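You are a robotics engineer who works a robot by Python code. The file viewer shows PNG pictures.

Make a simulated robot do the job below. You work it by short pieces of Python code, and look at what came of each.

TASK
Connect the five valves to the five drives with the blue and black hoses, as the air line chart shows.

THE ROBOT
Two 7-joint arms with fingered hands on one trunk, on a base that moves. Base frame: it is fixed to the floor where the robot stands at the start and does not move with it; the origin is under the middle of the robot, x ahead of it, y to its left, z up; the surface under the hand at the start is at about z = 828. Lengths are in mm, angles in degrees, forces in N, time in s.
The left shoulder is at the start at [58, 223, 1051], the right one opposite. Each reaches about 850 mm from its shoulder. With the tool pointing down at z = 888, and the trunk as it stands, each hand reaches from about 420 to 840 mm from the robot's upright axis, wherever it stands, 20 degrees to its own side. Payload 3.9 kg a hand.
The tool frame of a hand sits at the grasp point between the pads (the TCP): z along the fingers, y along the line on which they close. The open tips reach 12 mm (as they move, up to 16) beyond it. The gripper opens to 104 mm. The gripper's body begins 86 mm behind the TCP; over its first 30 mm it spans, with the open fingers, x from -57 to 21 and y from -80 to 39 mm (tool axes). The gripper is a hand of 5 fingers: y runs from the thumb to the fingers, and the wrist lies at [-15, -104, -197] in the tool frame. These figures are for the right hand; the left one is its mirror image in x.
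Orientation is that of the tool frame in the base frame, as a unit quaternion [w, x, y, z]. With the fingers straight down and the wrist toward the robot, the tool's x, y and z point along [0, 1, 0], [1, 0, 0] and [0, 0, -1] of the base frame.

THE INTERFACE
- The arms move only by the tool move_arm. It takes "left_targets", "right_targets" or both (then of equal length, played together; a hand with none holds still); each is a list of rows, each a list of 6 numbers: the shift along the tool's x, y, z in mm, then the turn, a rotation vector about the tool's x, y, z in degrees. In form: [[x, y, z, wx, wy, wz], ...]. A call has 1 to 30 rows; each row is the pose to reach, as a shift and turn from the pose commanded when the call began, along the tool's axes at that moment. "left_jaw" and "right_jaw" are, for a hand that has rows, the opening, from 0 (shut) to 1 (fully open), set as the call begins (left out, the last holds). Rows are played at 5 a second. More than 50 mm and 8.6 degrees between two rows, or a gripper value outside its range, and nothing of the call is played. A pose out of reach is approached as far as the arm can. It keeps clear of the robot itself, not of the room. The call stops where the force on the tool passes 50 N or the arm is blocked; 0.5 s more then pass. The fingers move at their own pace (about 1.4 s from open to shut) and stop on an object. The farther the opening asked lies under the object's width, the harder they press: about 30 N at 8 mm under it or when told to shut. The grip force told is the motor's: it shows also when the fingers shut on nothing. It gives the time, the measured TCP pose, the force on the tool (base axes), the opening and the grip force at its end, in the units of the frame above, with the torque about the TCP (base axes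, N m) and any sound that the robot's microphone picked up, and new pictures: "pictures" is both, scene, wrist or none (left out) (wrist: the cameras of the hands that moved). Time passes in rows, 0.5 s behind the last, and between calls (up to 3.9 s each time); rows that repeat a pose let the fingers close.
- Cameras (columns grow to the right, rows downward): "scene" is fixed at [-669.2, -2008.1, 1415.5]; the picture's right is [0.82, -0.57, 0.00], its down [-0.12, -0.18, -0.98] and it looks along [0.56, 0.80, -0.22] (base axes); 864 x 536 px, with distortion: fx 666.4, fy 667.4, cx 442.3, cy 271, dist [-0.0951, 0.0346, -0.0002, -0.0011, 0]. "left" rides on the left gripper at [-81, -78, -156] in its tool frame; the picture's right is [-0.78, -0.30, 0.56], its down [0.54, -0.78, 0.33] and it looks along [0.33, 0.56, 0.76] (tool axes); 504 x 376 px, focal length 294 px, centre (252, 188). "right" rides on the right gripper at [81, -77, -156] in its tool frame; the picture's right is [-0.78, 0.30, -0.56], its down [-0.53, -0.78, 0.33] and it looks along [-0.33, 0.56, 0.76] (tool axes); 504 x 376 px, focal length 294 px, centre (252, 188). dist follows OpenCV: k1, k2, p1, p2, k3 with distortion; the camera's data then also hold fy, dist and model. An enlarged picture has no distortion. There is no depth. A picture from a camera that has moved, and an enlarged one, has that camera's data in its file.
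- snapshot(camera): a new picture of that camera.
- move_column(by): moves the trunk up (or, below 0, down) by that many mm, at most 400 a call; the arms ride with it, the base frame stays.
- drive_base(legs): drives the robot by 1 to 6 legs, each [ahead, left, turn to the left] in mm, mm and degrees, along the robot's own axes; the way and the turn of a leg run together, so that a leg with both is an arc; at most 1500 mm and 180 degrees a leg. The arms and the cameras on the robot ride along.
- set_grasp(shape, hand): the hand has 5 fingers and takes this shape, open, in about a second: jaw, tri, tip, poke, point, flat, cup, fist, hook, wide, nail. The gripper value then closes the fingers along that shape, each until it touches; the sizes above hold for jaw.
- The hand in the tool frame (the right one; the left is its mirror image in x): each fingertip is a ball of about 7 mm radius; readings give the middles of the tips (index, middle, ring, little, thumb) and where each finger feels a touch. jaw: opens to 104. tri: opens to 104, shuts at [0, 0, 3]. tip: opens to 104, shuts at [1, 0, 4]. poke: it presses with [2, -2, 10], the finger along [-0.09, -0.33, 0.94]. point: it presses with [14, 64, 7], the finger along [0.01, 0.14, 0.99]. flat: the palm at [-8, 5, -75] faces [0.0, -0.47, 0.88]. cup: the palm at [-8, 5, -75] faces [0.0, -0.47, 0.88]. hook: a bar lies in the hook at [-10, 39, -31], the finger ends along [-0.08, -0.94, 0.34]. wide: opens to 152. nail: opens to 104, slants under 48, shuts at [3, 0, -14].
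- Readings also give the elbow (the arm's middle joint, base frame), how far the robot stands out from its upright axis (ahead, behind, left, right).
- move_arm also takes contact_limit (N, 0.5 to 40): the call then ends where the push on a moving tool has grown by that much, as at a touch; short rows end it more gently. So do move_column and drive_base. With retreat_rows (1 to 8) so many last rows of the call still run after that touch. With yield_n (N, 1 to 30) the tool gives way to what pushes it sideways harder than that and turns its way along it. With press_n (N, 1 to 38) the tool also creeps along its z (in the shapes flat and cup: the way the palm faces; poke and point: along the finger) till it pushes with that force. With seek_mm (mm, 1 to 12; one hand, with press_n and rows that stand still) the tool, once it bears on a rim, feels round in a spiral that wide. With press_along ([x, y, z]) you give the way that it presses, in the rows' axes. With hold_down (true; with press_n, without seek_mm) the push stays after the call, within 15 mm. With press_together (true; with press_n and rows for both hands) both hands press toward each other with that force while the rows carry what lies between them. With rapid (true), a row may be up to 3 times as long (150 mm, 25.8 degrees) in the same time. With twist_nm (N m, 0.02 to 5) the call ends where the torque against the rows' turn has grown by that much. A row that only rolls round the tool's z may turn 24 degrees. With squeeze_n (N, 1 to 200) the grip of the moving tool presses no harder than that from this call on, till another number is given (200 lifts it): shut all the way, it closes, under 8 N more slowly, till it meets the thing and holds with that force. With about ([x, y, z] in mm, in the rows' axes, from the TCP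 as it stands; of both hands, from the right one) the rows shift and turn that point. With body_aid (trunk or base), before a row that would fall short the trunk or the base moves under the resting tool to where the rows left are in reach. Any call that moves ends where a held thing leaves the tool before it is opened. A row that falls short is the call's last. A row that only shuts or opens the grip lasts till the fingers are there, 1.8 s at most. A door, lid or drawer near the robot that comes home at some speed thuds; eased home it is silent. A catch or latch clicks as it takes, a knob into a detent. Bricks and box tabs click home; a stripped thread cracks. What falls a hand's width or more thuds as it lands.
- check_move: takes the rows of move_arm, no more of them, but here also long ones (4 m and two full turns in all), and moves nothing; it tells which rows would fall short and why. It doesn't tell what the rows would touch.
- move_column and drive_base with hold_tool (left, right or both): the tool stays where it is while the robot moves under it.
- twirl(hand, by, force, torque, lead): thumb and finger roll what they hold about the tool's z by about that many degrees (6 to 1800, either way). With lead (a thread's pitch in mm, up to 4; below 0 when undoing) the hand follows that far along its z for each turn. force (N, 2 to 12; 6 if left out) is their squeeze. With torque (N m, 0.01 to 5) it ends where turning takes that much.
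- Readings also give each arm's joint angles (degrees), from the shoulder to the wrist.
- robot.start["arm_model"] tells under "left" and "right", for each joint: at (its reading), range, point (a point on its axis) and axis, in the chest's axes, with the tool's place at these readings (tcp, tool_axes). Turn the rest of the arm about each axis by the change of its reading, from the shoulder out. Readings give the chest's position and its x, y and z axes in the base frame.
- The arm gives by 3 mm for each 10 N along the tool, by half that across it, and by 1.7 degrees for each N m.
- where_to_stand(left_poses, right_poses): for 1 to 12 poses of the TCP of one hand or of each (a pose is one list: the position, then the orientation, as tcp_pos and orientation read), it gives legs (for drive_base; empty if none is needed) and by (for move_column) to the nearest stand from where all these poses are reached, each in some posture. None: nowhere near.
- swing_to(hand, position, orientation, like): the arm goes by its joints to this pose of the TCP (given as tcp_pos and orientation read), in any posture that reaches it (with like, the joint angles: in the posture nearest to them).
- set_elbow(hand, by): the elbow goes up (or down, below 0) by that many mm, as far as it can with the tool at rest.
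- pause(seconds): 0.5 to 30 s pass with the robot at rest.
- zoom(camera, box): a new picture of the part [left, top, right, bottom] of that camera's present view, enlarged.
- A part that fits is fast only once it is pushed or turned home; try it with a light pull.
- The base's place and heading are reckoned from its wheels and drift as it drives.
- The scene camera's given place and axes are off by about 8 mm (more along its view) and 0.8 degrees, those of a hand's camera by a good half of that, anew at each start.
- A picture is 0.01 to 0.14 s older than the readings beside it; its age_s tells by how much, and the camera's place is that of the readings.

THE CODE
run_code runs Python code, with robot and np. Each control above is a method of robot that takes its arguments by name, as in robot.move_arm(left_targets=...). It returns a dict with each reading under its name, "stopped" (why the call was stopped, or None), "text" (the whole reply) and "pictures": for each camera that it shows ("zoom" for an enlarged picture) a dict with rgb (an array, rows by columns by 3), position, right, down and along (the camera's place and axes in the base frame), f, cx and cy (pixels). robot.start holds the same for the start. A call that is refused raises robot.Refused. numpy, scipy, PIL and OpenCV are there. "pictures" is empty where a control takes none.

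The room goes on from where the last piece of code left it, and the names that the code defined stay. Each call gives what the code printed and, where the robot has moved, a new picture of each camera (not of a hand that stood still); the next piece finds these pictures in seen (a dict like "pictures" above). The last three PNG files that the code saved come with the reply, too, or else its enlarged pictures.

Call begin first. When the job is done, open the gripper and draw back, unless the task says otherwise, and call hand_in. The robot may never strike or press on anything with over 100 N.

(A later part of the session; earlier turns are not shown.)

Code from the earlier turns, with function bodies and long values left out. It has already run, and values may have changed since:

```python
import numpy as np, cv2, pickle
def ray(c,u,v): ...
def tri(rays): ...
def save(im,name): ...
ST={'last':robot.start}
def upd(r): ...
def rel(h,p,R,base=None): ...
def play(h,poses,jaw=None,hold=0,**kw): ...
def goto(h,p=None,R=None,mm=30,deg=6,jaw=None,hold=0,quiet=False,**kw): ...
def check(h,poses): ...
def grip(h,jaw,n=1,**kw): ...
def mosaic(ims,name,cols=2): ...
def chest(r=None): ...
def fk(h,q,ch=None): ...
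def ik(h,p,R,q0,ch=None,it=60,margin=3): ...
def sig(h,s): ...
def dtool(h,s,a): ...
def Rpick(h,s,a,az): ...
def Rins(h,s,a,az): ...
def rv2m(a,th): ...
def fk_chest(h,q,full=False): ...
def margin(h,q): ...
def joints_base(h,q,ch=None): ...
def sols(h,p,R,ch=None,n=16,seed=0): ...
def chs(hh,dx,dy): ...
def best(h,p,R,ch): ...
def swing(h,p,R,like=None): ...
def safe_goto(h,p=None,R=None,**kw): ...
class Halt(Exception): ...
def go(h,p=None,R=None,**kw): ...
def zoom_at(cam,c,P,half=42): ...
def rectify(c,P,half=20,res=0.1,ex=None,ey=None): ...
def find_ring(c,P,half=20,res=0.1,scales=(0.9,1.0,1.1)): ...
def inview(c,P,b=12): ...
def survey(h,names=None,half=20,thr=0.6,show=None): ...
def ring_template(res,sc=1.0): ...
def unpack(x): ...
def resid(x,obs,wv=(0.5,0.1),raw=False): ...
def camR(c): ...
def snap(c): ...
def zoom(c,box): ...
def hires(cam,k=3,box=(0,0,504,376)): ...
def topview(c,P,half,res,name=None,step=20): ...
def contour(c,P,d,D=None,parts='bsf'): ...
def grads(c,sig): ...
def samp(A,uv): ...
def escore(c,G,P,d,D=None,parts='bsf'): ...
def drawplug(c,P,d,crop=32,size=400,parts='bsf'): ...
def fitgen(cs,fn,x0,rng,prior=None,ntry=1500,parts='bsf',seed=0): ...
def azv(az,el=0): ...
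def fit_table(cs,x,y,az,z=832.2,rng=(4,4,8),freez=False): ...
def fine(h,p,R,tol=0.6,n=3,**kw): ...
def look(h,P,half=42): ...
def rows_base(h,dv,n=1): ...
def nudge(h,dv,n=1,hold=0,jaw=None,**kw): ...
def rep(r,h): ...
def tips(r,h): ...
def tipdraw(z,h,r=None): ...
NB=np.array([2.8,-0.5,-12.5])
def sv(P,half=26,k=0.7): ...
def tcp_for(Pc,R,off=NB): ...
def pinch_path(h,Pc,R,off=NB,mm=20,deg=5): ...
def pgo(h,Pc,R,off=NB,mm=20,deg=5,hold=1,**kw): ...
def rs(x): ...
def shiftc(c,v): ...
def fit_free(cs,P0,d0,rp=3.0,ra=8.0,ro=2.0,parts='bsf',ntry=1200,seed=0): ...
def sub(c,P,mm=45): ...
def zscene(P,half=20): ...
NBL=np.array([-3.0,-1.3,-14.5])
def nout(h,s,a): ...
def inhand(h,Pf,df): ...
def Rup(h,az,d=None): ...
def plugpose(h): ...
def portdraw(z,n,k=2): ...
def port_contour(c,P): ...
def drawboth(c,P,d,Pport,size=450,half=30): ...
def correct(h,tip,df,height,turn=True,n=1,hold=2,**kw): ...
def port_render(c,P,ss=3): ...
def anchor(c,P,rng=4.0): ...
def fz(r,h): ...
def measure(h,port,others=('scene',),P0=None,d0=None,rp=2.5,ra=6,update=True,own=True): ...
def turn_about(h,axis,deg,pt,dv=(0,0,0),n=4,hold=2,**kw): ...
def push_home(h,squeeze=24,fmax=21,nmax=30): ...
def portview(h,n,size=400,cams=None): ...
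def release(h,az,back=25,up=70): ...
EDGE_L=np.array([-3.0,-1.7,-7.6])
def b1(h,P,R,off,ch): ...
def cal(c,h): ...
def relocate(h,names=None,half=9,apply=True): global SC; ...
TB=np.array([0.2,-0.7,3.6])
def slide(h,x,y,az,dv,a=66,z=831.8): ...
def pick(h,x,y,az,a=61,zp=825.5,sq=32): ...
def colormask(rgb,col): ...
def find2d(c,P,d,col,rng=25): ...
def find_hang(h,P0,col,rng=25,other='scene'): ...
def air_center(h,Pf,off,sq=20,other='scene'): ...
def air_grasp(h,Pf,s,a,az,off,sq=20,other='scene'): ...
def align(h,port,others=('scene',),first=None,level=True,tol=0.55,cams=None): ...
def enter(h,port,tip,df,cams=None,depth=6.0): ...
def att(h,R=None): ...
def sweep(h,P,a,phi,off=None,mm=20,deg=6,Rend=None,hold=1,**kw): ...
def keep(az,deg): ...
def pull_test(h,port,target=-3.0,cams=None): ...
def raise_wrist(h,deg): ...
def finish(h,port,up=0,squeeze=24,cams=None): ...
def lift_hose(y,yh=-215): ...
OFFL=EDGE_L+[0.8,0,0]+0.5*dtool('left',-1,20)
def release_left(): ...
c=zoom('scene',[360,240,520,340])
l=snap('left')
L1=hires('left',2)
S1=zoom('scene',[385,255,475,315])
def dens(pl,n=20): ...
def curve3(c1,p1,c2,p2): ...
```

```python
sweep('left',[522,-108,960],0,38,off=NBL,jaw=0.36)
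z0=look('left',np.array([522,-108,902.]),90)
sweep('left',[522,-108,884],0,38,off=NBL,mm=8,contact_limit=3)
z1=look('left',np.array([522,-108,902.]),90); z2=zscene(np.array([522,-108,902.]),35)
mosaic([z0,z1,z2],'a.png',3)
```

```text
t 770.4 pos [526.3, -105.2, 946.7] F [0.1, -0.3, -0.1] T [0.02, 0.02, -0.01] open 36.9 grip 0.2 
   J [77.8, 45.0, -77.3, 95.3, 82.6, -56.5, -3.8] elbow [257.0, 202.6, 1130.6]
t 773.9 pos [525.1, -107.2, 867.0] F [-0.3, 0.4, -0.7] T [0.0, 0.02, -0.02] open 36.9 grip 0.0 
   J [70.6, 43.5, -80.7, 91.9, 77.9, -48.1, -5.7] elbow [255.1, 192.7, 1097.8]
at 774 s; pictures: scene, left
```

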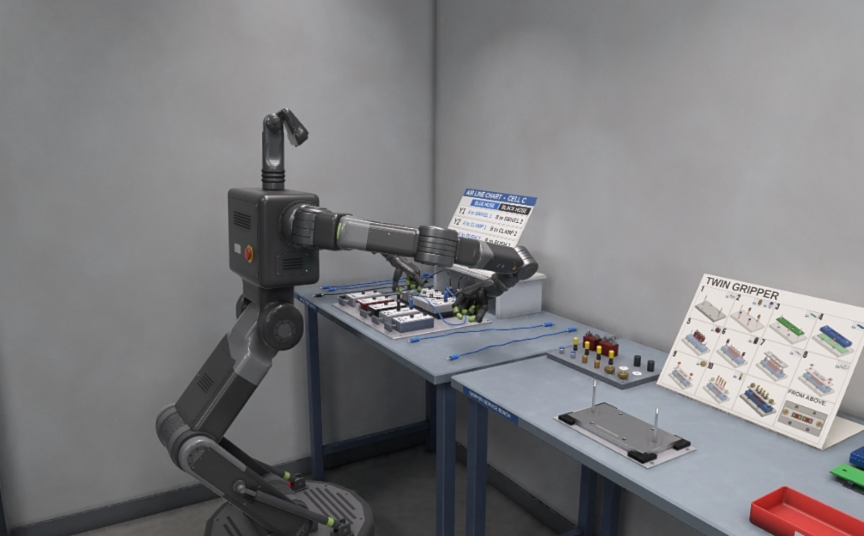

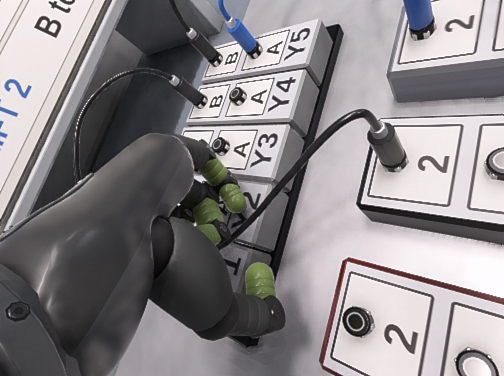

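```python
r=grip('left',0.0,n=5,squeeze_n=8); rep(r,'left'); tips(r,'left')
c1=snap('left')
r=sweep('left',[535,-110,940],0,50,off=NBL,mm=10,contact_limit=3); tips(r,'left')
c2=snap('left')
r=sweep('left',[545,-150,1000],0,30,off=NBL,mm=10,contact_limit=3); tips(r,'left')
mosaic([c1,c2],'a.png',2); save(zoom('scene',[370,230,490,320])['rgb'],'b.png')
```

```text
t 776.9 pos [524.9, -107.3, 867.0] F [-0.03, 0.15, 0.06] T [0.04, -0.03, -0.02] open 0.1 grip 8.3 
   tips [-3.5, 4.1, -13.9] [-2.2, -5.6, -13.9] touch None
t 780.8 pos [538.3, -108.0, 926.3] F [0.0, 0.0, -0.4] T [0.02, -0.03, 0.0] open 0.1 grip 8.2 
   J [77.0, 43.5, -80.0, 96.1, 70.8, -54.7, 14.3] elbow [260.2, 197.3, 1125.6]
   tips [-3.5, 4.1, -13.9] [-2.2, -5.6, -13.9] touch None
t 785.2 pos [547.7, -151.5, 984.6] F [-0.4, 1.0, -1.2] T [0.02, -0.03, -0.02] open 0.1 grip 7.7 
   J [82.1, 35.8, -75.3, 86.5, 88.4, -62.2, -12.1] elbow [290.8, 158.2, 1140.6]
   tips [-3.5, 4.1, -13.9] [-2.2, -5.6, -13.9] touch None
at 785 s; pictures: scene, left, a.png, b.png
```

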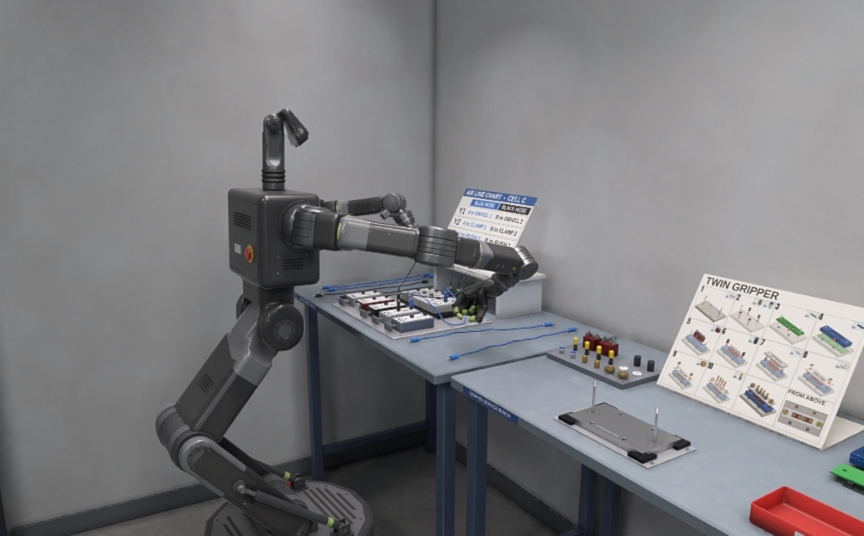

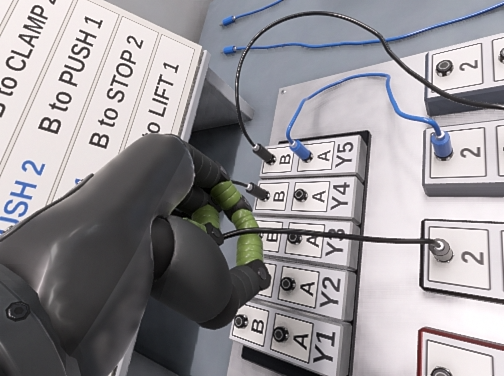

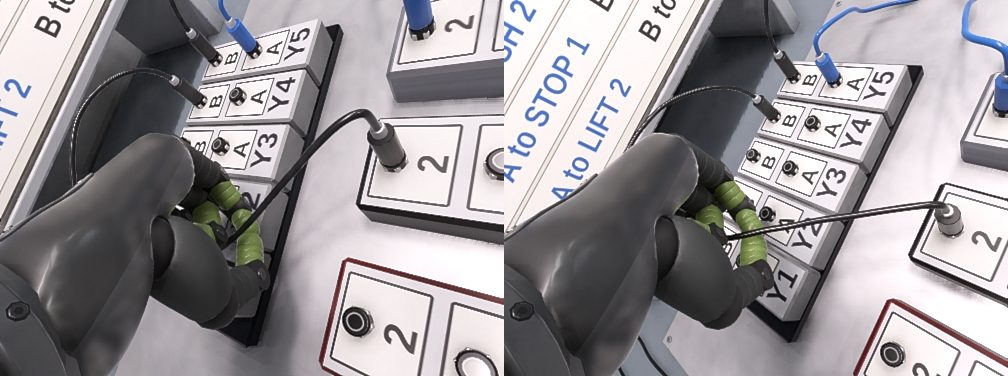

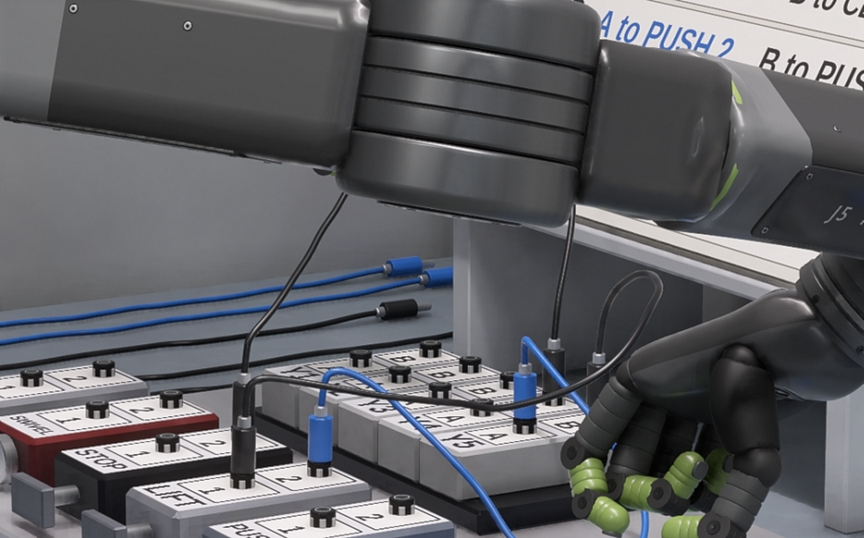

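```python
r=sweep('left',[540,-200,1025],0,10,off=NBL,mm=10,contact_limit=3)
r=sweep('left',[525,-270,995],0,0,off=NBL,mm=10,contact_limit=3)
c1=snap('left')
r=sweep('left',[515,-305,955],0,0,off=NBL,mm=10,contact_limit=3)
c2=snap('left')
mosaic([c1,c2],'a.png',2); save(zoom('scene',[370,230,490,320])['rgb'],'b.png')
```

```text
t 787.9 pos [543.8, -199.5, 1011.5] F [-0.2, 1.4, -1.1] T [-0.03, -0.03, -0.01] open 0.1 grip 7.8 
   J [83.9, 26.1, -72.3, 75.3, 99.7, -70.4, -34.8] elbow [317.5, 110.9, 1151.9]
t 792.1 pos [527.5, -269.8, 979.1] F [-1.0, 0.6, -0.3] T [-0.01, -0.02, -0.02] open 0.1 grip 7.6 
   J [82.3, 16.0, -74.3, 69.1, 100.6, -70.0, -41.4] elbow [335.7, 56.9, 1137.5]
t 795.6 pos [517.1, -308.4, 941.7] F [-1.3, 1.2, -0.4] T [-0.01, -0.02, 0.0] open 0.1 grip 7.7 
   J [79.0, 11.3, -76.0, 67.2, 97.2, -66.1, -40.5] elbow [337.4, 29.1, 1114.6]
at 797 s; pictures: scene, left, a.png, b.png
```

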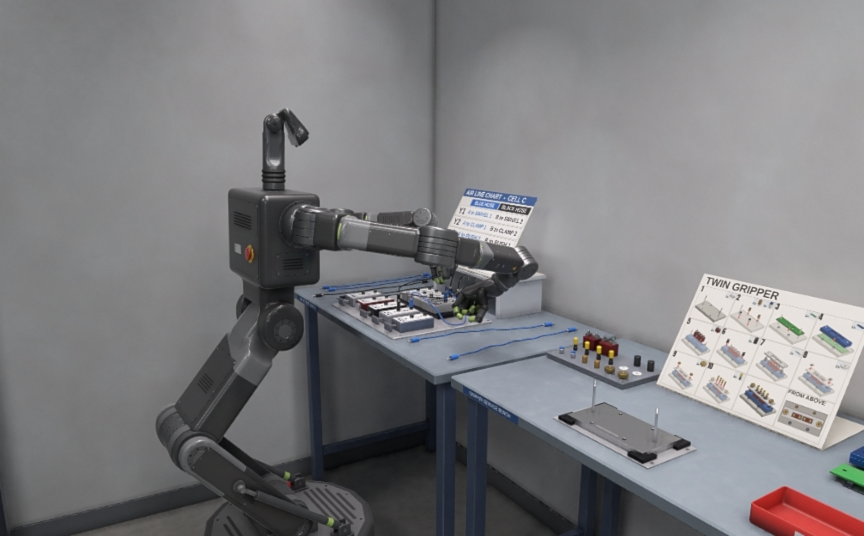

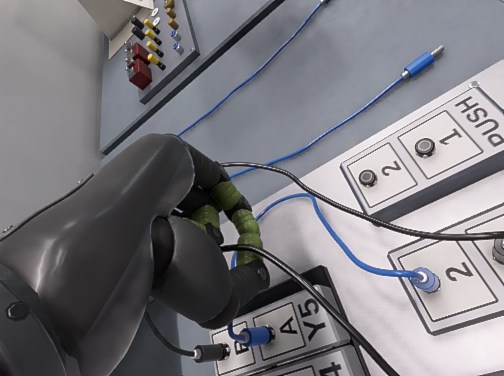

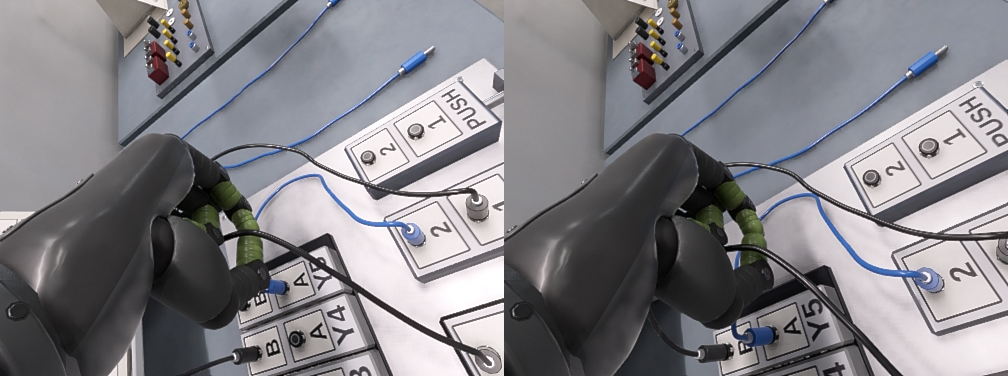

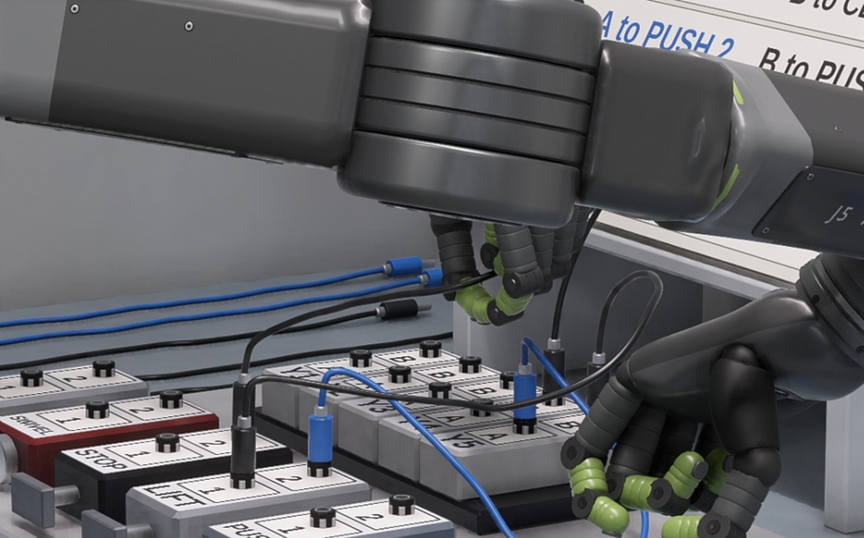

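```python
r=grip('left',0.6,n=5,squeeze_n=200); rep(r,'left'); tips(r,'left')
c1=snap('left'); s1=zoom('scene',[370,230,490,320])
r=nudge('left',[0,5,45],n=5,hold=2,contact_limit=3); rep(r,'left')
c2=snap('left'); s2=zoom('scene',[370,230,490,320])
mosaic([c1,c2],'a.png',2); mosaic([s1,s2],'b.png',2)
```

```text
t 800.8 pos [517.0, -308.4, 942.0] F [-0.1, 0.18, 0.18] T [-0.02, 0.02, -0.01] open 62.0 grip 0.1 
   tips [-0.1, 37.7, -3.9] [0.1, -39.2, -3.7] touch None
t 803.2 pos [518.4, -302.8, 986.1] F [-0.09, 0.39, -0.33] T [0.04, 0.01, -0.01] open 62.0 grip 0.1
at 803 s; pictures: scene, left, a.png, b.png
```

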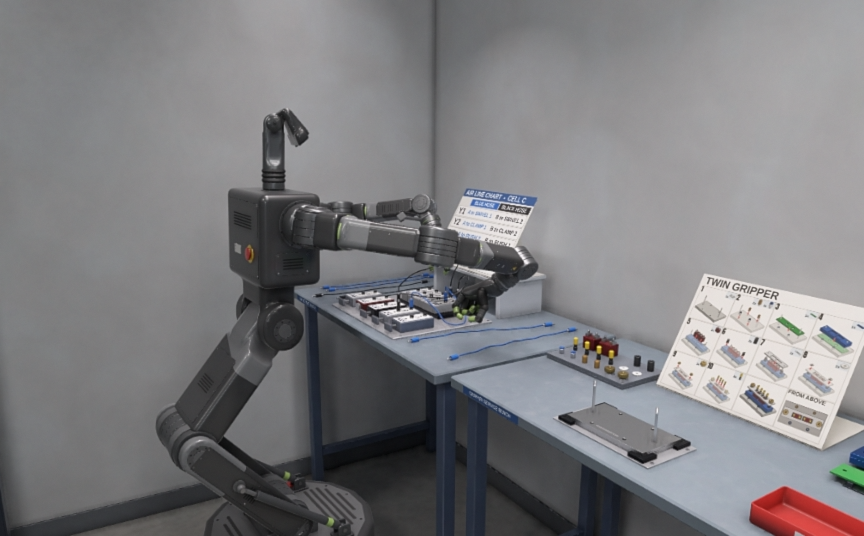

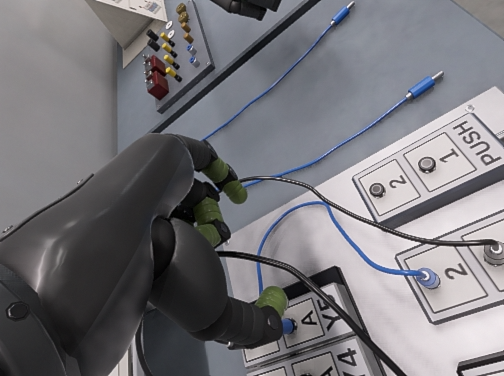

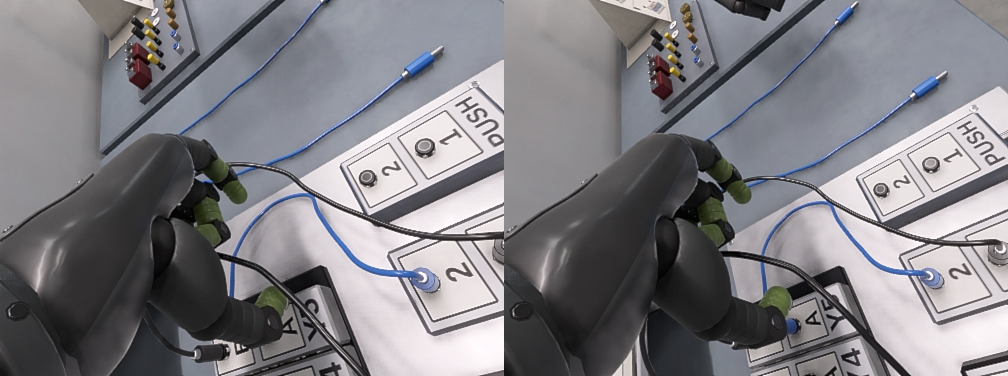

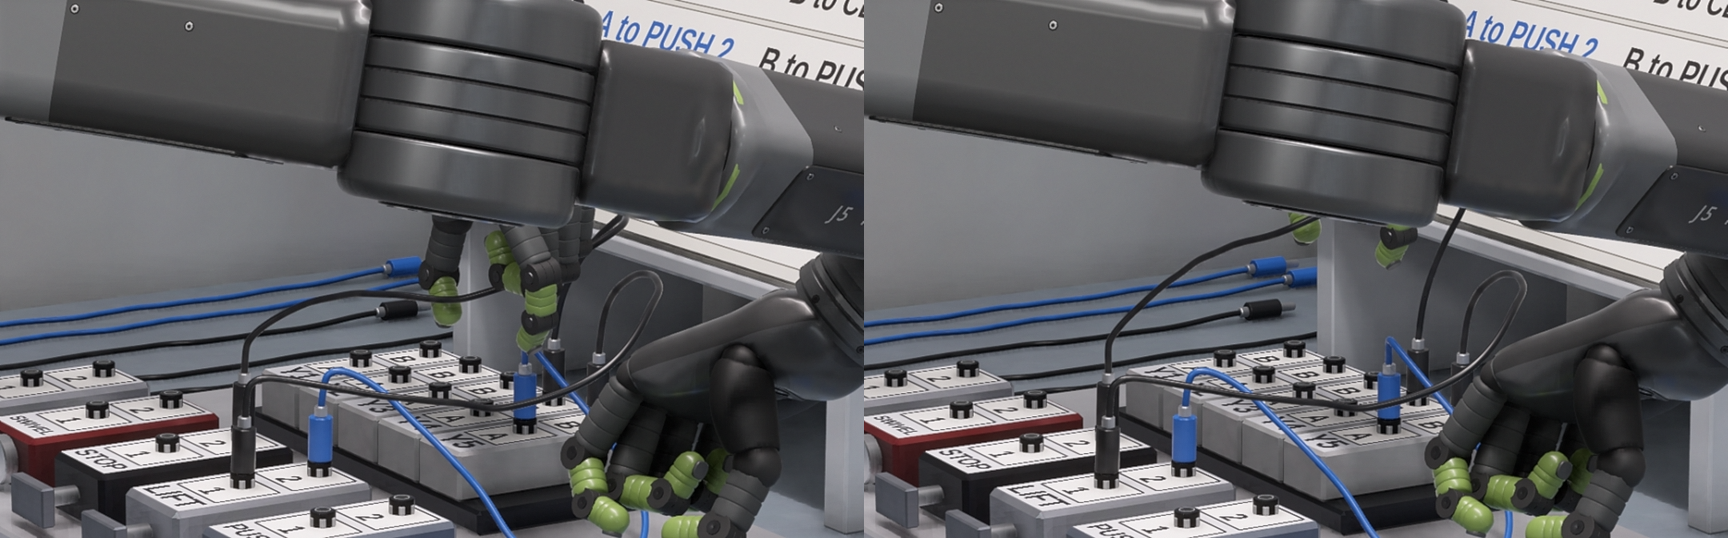

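```python
r=nudge('left',[0,-5,-35],n=3,contact_limit=3)
r=grip('left',0.0,n=6,squeeze_n=8); rep(r,'left'); tips(r,'left')
r=sweep('left',[525,-340,930],0,0,off=NBL,mm=8,contact_limit=3)
r=sweep('left',[525,-355,895],0,0,off=NBL,mm=8,contact_limit=3)
c1=snap('left'); s1=zoom('scene',[370,230,490,320]); upd(robot.pause(seconds=3))
save(s1['rgb'],'b.png')
```

```text
t 809.1 pos [516.9, -307.8, 951.5] F [-0.01, 0.05, 0.02] T [0.02, -0.02, -0.01] open 0.0 grip 8.0 
   tips [-7.3, 3.4, -13.9] [-2.7, -11.3, -14.9] touch None
t 811.8 pos [527.7, -335.7, 917.9] F [-0.9, 1.9, 0.2] T [-0.04, -0.04, 0.0] open 0.0 grip 9.2 ["stopped in row 8 (left hand): the force on the tool changed by as much as was asked; the commanded pose now lies on the row's line, as far along as the tool got"]
Traceback (most recent call last):
  File "code115", line 3, in <module>
    r=sweep('left',[525,-340,930],0,0,off=NBL,mm=8,contact_limit=3)
Halt: stopped in row 8 (left hand): the force on the tool changed by as much as was asked; the commanded pose now lies on the row's line, as far along as the tool got
at 812 s; pictures: scene, left
```

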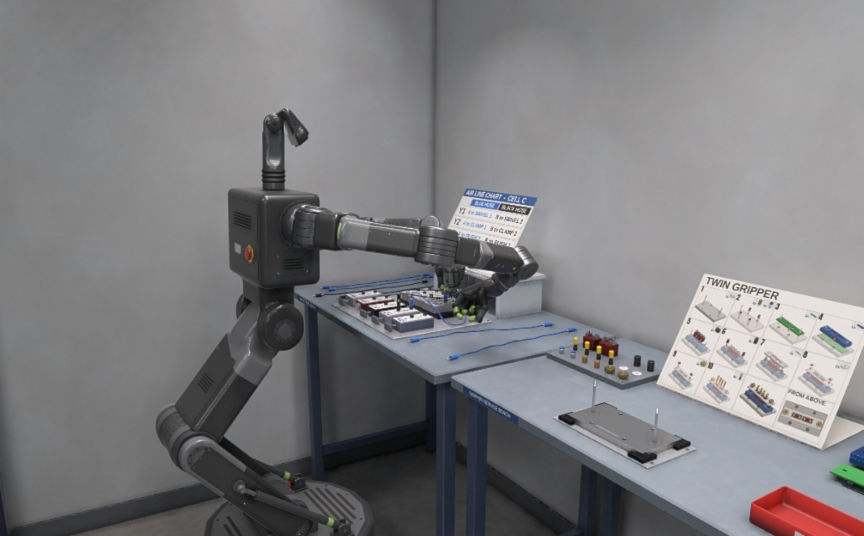

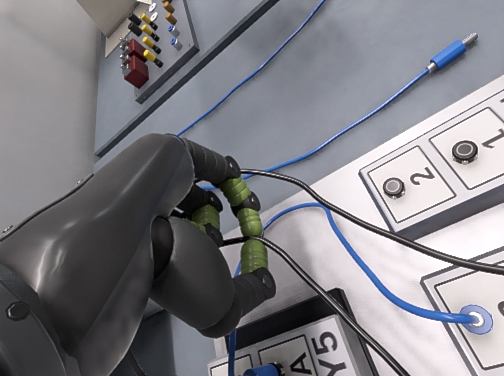

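```python
r=sweep('left',[512,-320,905],0,0,off=NBL,mm=8,contact_limit=3)
c1=snap('left'); s1=zoom('scene',[370,230,490,320]); upd(robot.pause(seconds=2))
r=grip('left',0.45,n=5,squeeze_n=200); rep(r,'left')
s2=zoom('scene',[370,230,490,320]); mosaic([s1,s2],'b.png',2)
```

```text
t 813.6 pos [516.1, -322.1, 893.0] F [-0.1, -0.2, 0.0] T [-0.01, 0.0, 0.02] open 0.0 grip 7.6 
   J [74.1, 8.8, -76.8, 64.2, 94.1, -62.2, -43.0] elbow [330.5, 13.9, 1089.4]
t 817.5 pos [516.0, -322.3, 893.1] F [0.03, -0.13, 0.01] T [0.02, 0.02, 0.02] open 44.8 grip 0.1
at 818 s; pictures: scene, left, b.png
```

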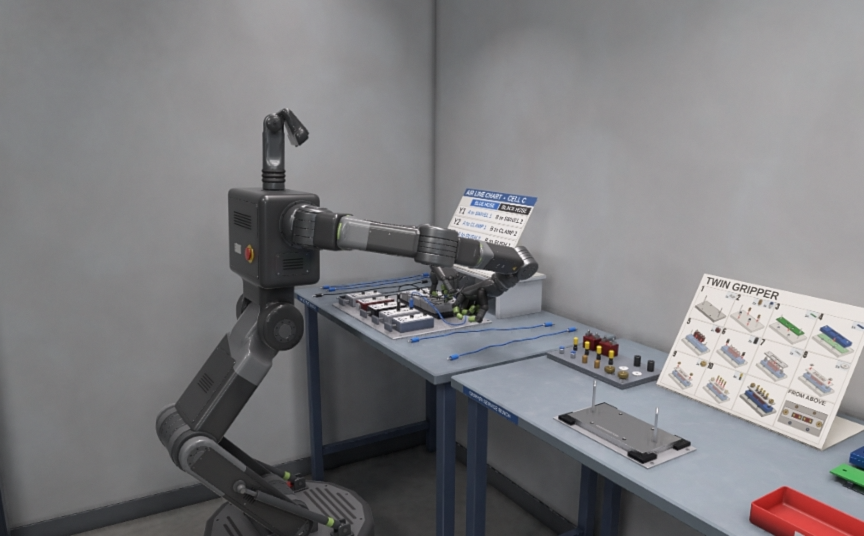

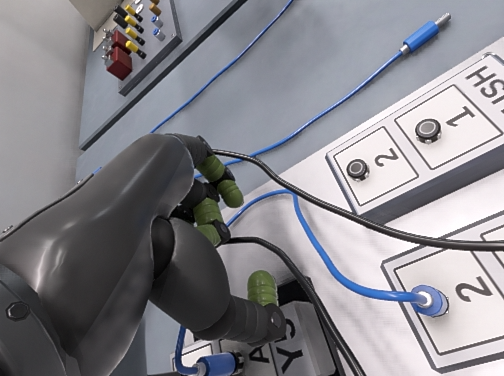

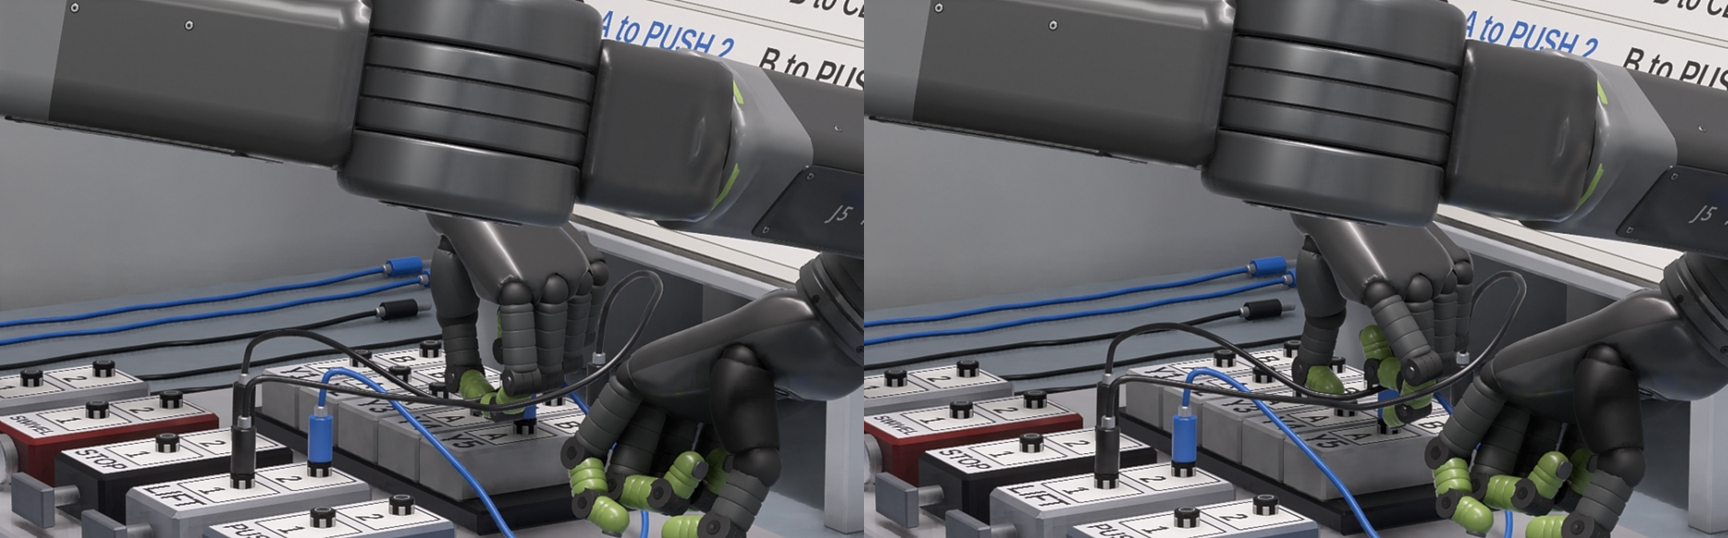

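```python
r=nudge('left',[0,0,70],n=7,hold=1,contact_limit=3); rep(r,'left')
s1=zoom('scene',[370,230,490,320])
if not r['stopped']:
    r=nudge('left',[0,0,70],n=7,hold=1,contact_limit=3); rep(r,'left')
s2=zoom('scene',[370,230,490,320]); mosaic([s1,s2],'b.png',2)
```

```text
t 820.8 pos [514.9, -322.3, 961.2] F [-0.5, 0.1, 0.9] T [-0.01, 0.0, 0.0] open 44.8 grip 0.1 
t 824.1 pos [516.0, -323.6, 1031.5] F [-0.3, 1.2, -1.7] T [-0.12, -0.04, -0.03] open 47.3 grip 0.0
at 824 s; pictures: scene, left, b.png
```

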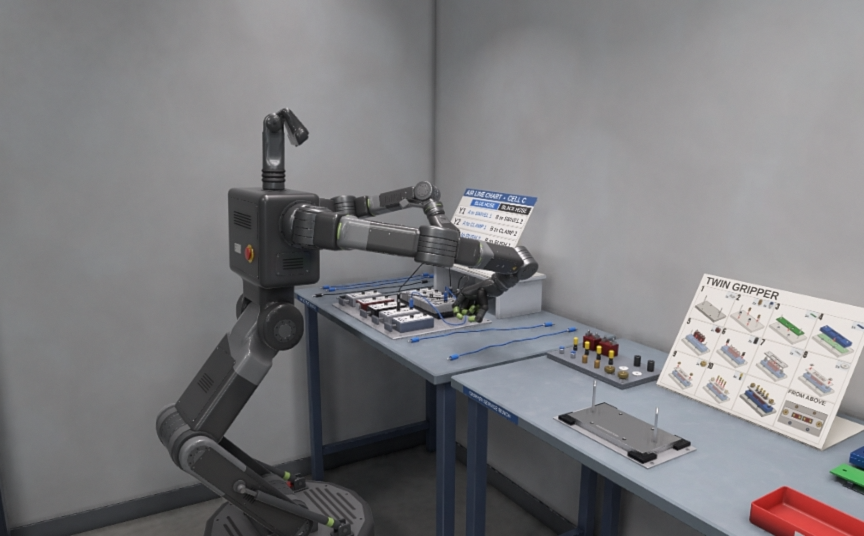

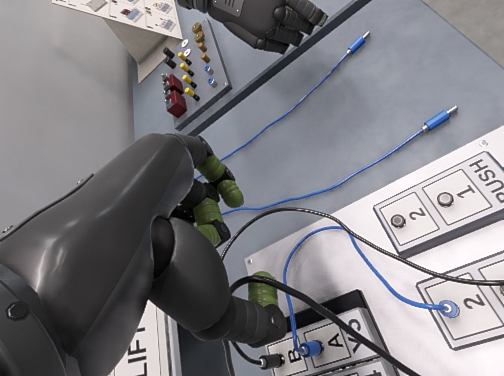

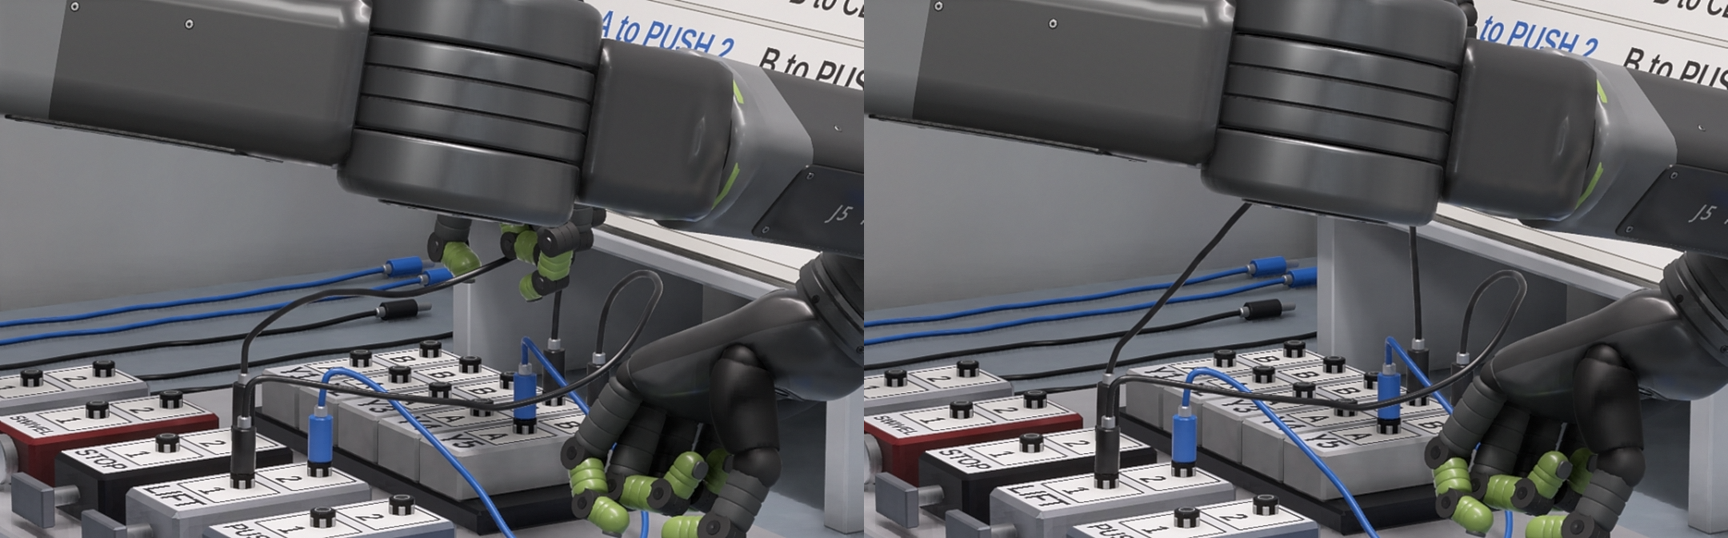

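```python
r=nudge('left',[0,12,-5],n=2,hold=3,jaw=1.0); rep(r,'left'); tips(r,'left')
c1=snap('left')
r=nudge('left',[0,15,30],n=4,hold=2,contact_limit=2.5); rep(r,'left'); c2=snap('left')
mosaic([c1,c2],'a.png',2); save(zoom('scene',[370,230,490,320])['rgb'],'b.png')
```

```text
t 825.2 pos [516.5, -310.9, 1028.2] F [-0.2, 0.01, -0.19] T [0.0, -0.01, 0.0] open 94.9 grip 0.1 
   tips [-1.5, 55.7, 4.5] [0.4, -59.6, 1.6] touch None
t 827.8 pos [515.6, -296.1, 1057.7] F [-0.25, 0.07, 0.03] T [-0.02, 0.01, 0.01] open 95.0 grip 0.0
at 829 s; pictures: scene, left, a.png, b.png
```

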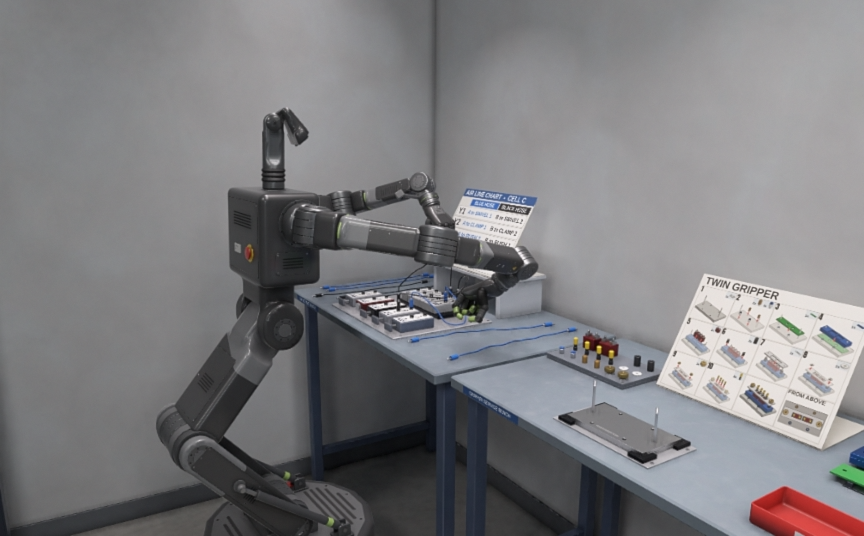

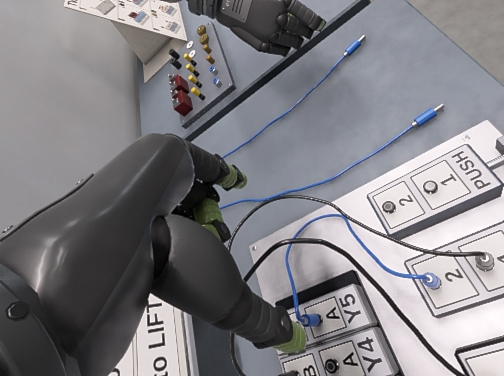

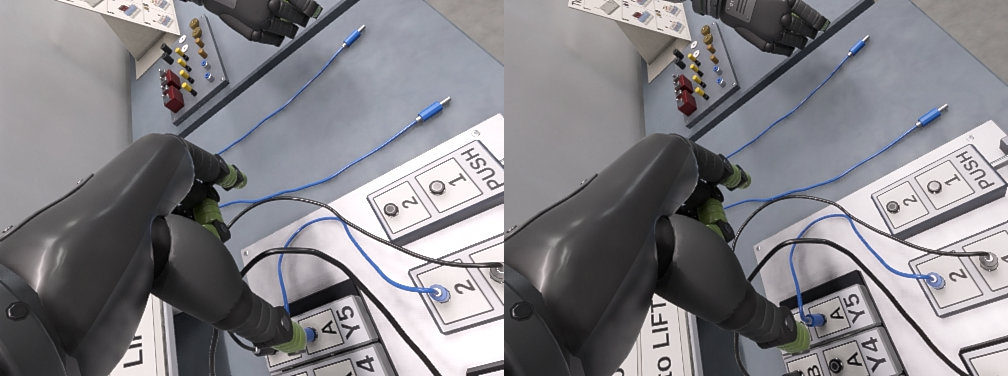

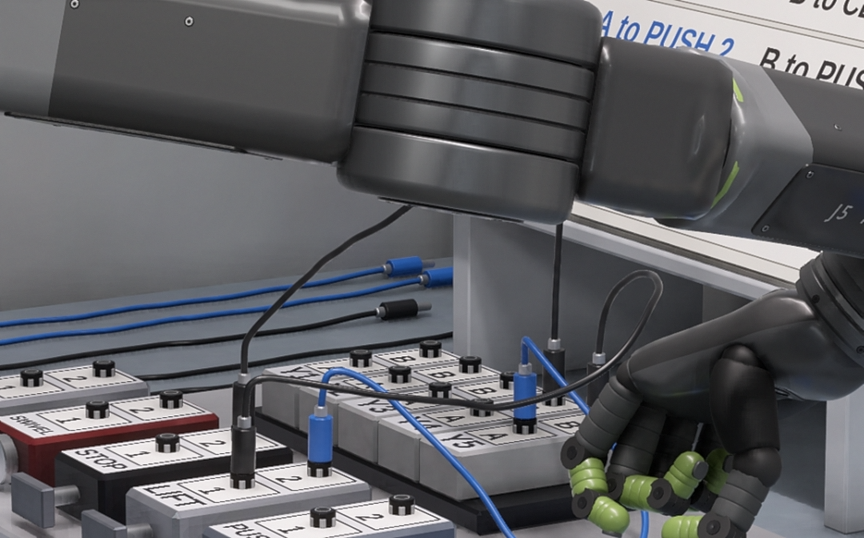

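```python
r=nudge('left',[0,0,35],n=3)
sweep('left',[490,-110,1100],0,20,off=NBL,jaw=0.3)
sweep('left',[480,-70,1070],0,60,off=NBL)
L1=hires('left',2); save(L1['rgb'],'b.png')
print(check('right',[(np.array([485,-210,1440.]),Rins('right',1,61,20))]))
print(check('right',[(np.array([410,-210,1400.]),Rins('right',1,61,20))]))
```

```text
t 835.4 pos [492.7, -110.3, 1085.3] F [-0.6, 0.3, 0.3] T [0.01, 0.01, 0.02] open 31.5 grip 0.1 
   J [88.7, 43.2, -67.1, 93.5, 101.2, -76.0, -19.6] elbow [271.8, 192.5, 1175.8]
t 837.1 pos [483.5, -70.2, 1055.9] F [0.7, 0.0, -0.1] T [-0.01, -0.02, 0.01] open 31.5 grip 0.1 
   J [89.2, 53.4, -73.1, 111.9, 76.5, -71.7, 29.6] elbow [230.5, 239.4, 1178.9]
every row is in reach
right fingertips at the last pose, as now bent (base frame): [[465.0, -196.0, 1445.0], [450.0, -225.0, 1470.0], [451.0, -228.0, 1489.0], [452.0, -229.0, 1502.0], [477.0, -231.0, 1445.0]]
every row is in reach
right fingertips at the last pose, as now bent (base frame): [[390.0, -196.0, 1405.0], [375.0, -225.0, 1430.0], [376.0, -228.0, 1449.0], [377.0, -229.0, 1462.0], [402.0, -231.0, 1405.0]]
at 837 s; pictures: scene, left, b.png
```

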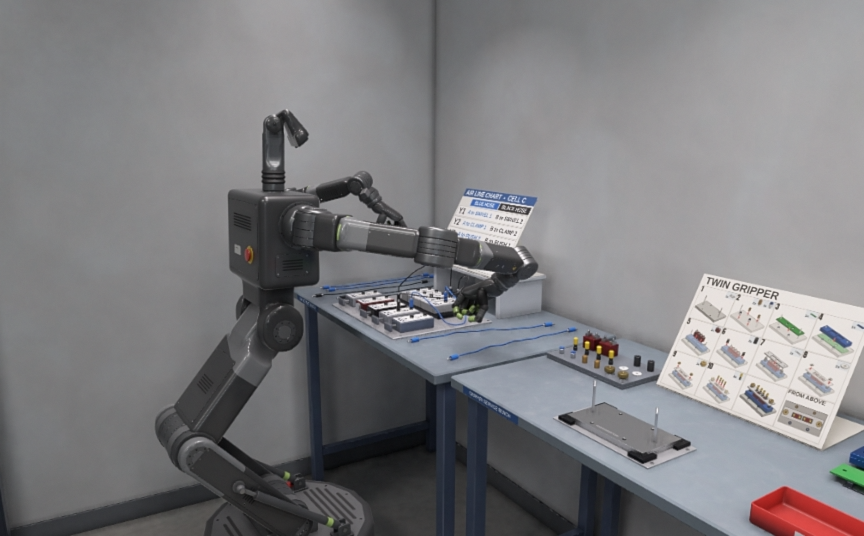

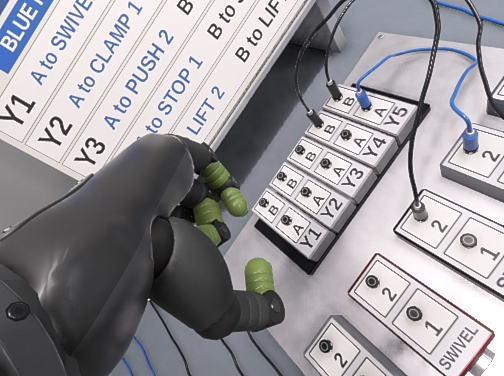

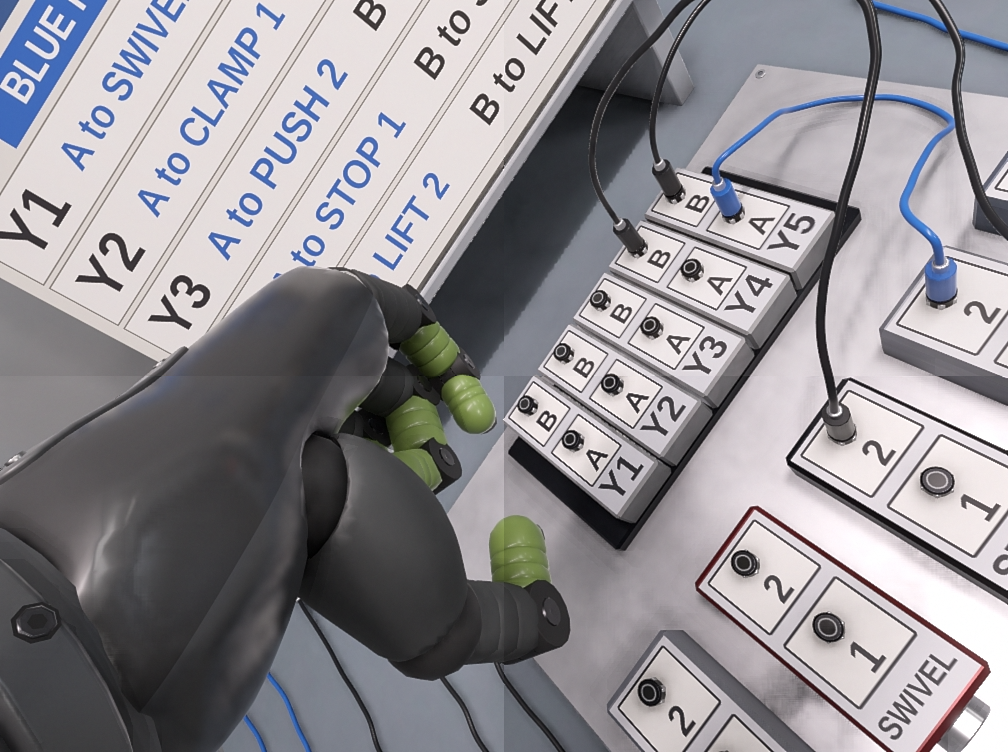

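```python
sweep('left',[470,-60,1100],-20,118,off=EDGE_L,jaw=0.3,squeeze_n=200)
pick('right',342,-627,192)
```

```text
t 839.7 pos [470.8, -59.8, 1092.0] F [-0.5, 0.1, -0.2] T [0.0, -0.01, 0.03] open 31.5 grip 0.1 
   J [91.1, 53.2, -70.7, 124.1, 60.2, -92.6, 100.1] elbow [230.8, 235.9, 1189.1]
t 841.0 pos [379.7, -617.6, 861.3] F [0.11, -0.01, -0.29] T [0.0, -0.01, -0.01] open 24.1 grip 0.0 
   J [77.8, 53.6, -97.1, 61.0, 126.9, -99.7, -88.0] elbow [223.1, -712.3, 1130.2]
  plug [ 342.63 -626.97  189.14] 0.41
t 846.6 pos [340.2, -627.4, 814.4] F [1.2, 0.2, 0.1] T [-0.04, 0.0, 0.0] open 24.2 grip 0.0 ["stopped in row 14 (right hand): the force on the tool changed by as much as was asked; the commanded pose now lies on the row's line, as far along as the tool got"]
   tips [2.3, 19.2, -14.2] [3.1, -20.3, -14.3] touch [None, None, None, None, [-1.1, -21.5, -6.7]]
  height over plan 1.2
t 849.2 pos [340.2, -627.0, 813.9] F [0.13, 0.04, 2.89] T [0.05, 0.0, -0.02] open 7.4 grip 5.1 
   tips [3.9, 8.6, -14.2] [3.5, -12.3, -14.9] touch [[2.0, 7.2, -11.7], None, None, None, [3.7, -7.9, -14.3]]
t 852.3 pos [340.0, -628.0, 830.7] F [-0.08, 0.23, -0.08] T [0.01, -0.01, 0.0] open 5.2 grip 13.9 
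   tips [2.8, 8.9, -13.1] [1.6, -12.6, -14.7] touch [[3.8, 3.8, -13.4], None, None, None, [2.9, -7.8, -13.9]]
at 852 s; pictures: scene, right, left, a.png
```

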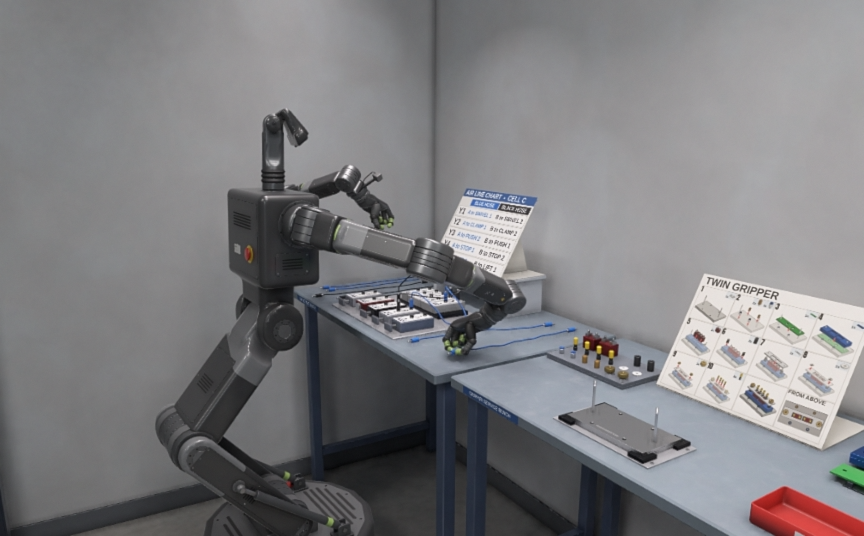

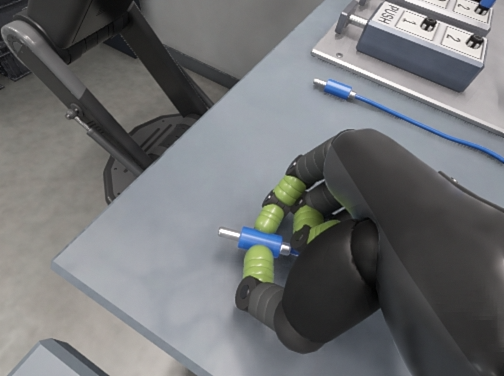

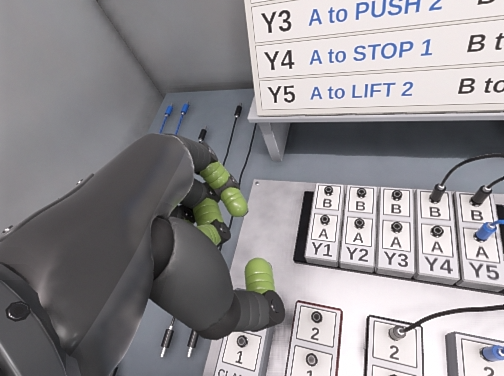

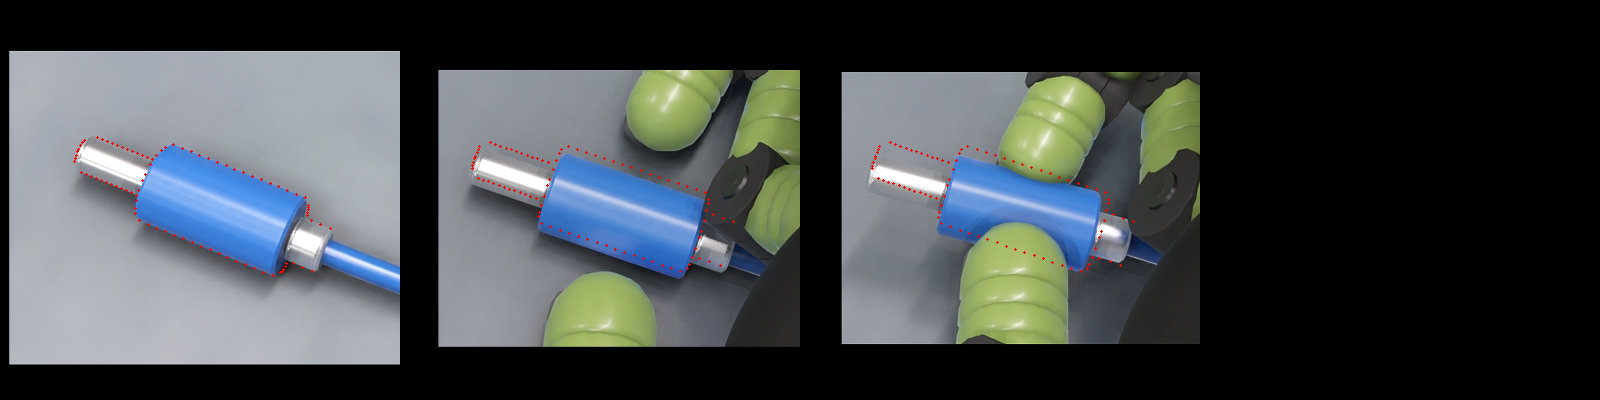

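```python
def lift2(y,yh=-215,zt=1450,xh=470):
    sweep('right',[365,y,930],-9,15)
    sweep('right',[470,y,1030],45,20)
    sweep('right',[530,y,1220],55,20,mm=15)
    sweep('right',[xh+5,y+np.clip(yh-y,-60,60),zt-10],61,20,mm=14)
    sweep('right',[xh,yh,zt],61,20,mm=12); upd(robot.pause(seconds=4))
lift2(-627)
save(zoom('scene',[340,100,560,340])['rgb'],'b.png')
Pf,df,ims,scs,e=find_hang('left',np.array([513,-203,1072.]),'blue'); mosaic(ims,'a.png')
```

```text
t 853.7 pos [366.2, -624.2, 915.6] F [-0.3, 0.1, 0.2] T [0.02, 0.0, 0.04] open 5.2 grip 13.2 
   J [81.1, 71.0, -89.2, 84.9, 124.0, -90.1, -90.8] elbow [143.0, -766.5, 1159.4]
t 857.1 pos [479.1, -621.2, 1026.2] F [0.4, 0.2, 0.9] T [0.0, 0.01, 0.01] open 5.3 grip 13.1 
   J [79.6, 80.5, -77.2, 88.3, 139.1, -65.4, -129.6] elbow [96.7, -781.8, 1175.5]
t 860.5 pos [544.4, -618.2, 1214.4] F [-1.1, 0.2, 0.2] T [0.0, 0.03, -0.02] open 4.8 grip 13.4 
   J [95.4, 66.6, -63.9, 70.1, 132.6, -80.6, -119.0] elbow [166.3, -755.4, 1204.9]
t 864.8 pos [483.8, -563.1, 1438.8] F [-0.7, 0.5, -0.8] T [-0.01, 0.03, 0.0] open 4.8 grip 13.6 
   J [120.7, 54.2, -58.3, 62.5, 126.1, -91.6, -97.7] elbow [193.7, -715.9, 1301.6]
t 874.0 pos [481.9, -208.3, 1448.3] F [0.1, -0.2, 0.5] T [-0.02, -0.03, 0.0] open 4.8 grip 13.0 
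   J [125.8, 24.6, -68.6, 79.2, 109.2, -60.6, -62.0] elbow [267.1, -578.9, 1368.3]
  coarse [ 510.05 -203.23 1072.4 ] [0.5 0.5] 0.22 0.59
  fine [ 510.48 -203.59 1072.99] [-0.04 -0.01 -1.  ] -1.31 [0.33, 0.33]
at 878 s; pictures: scene, right, b.png, a.png
```

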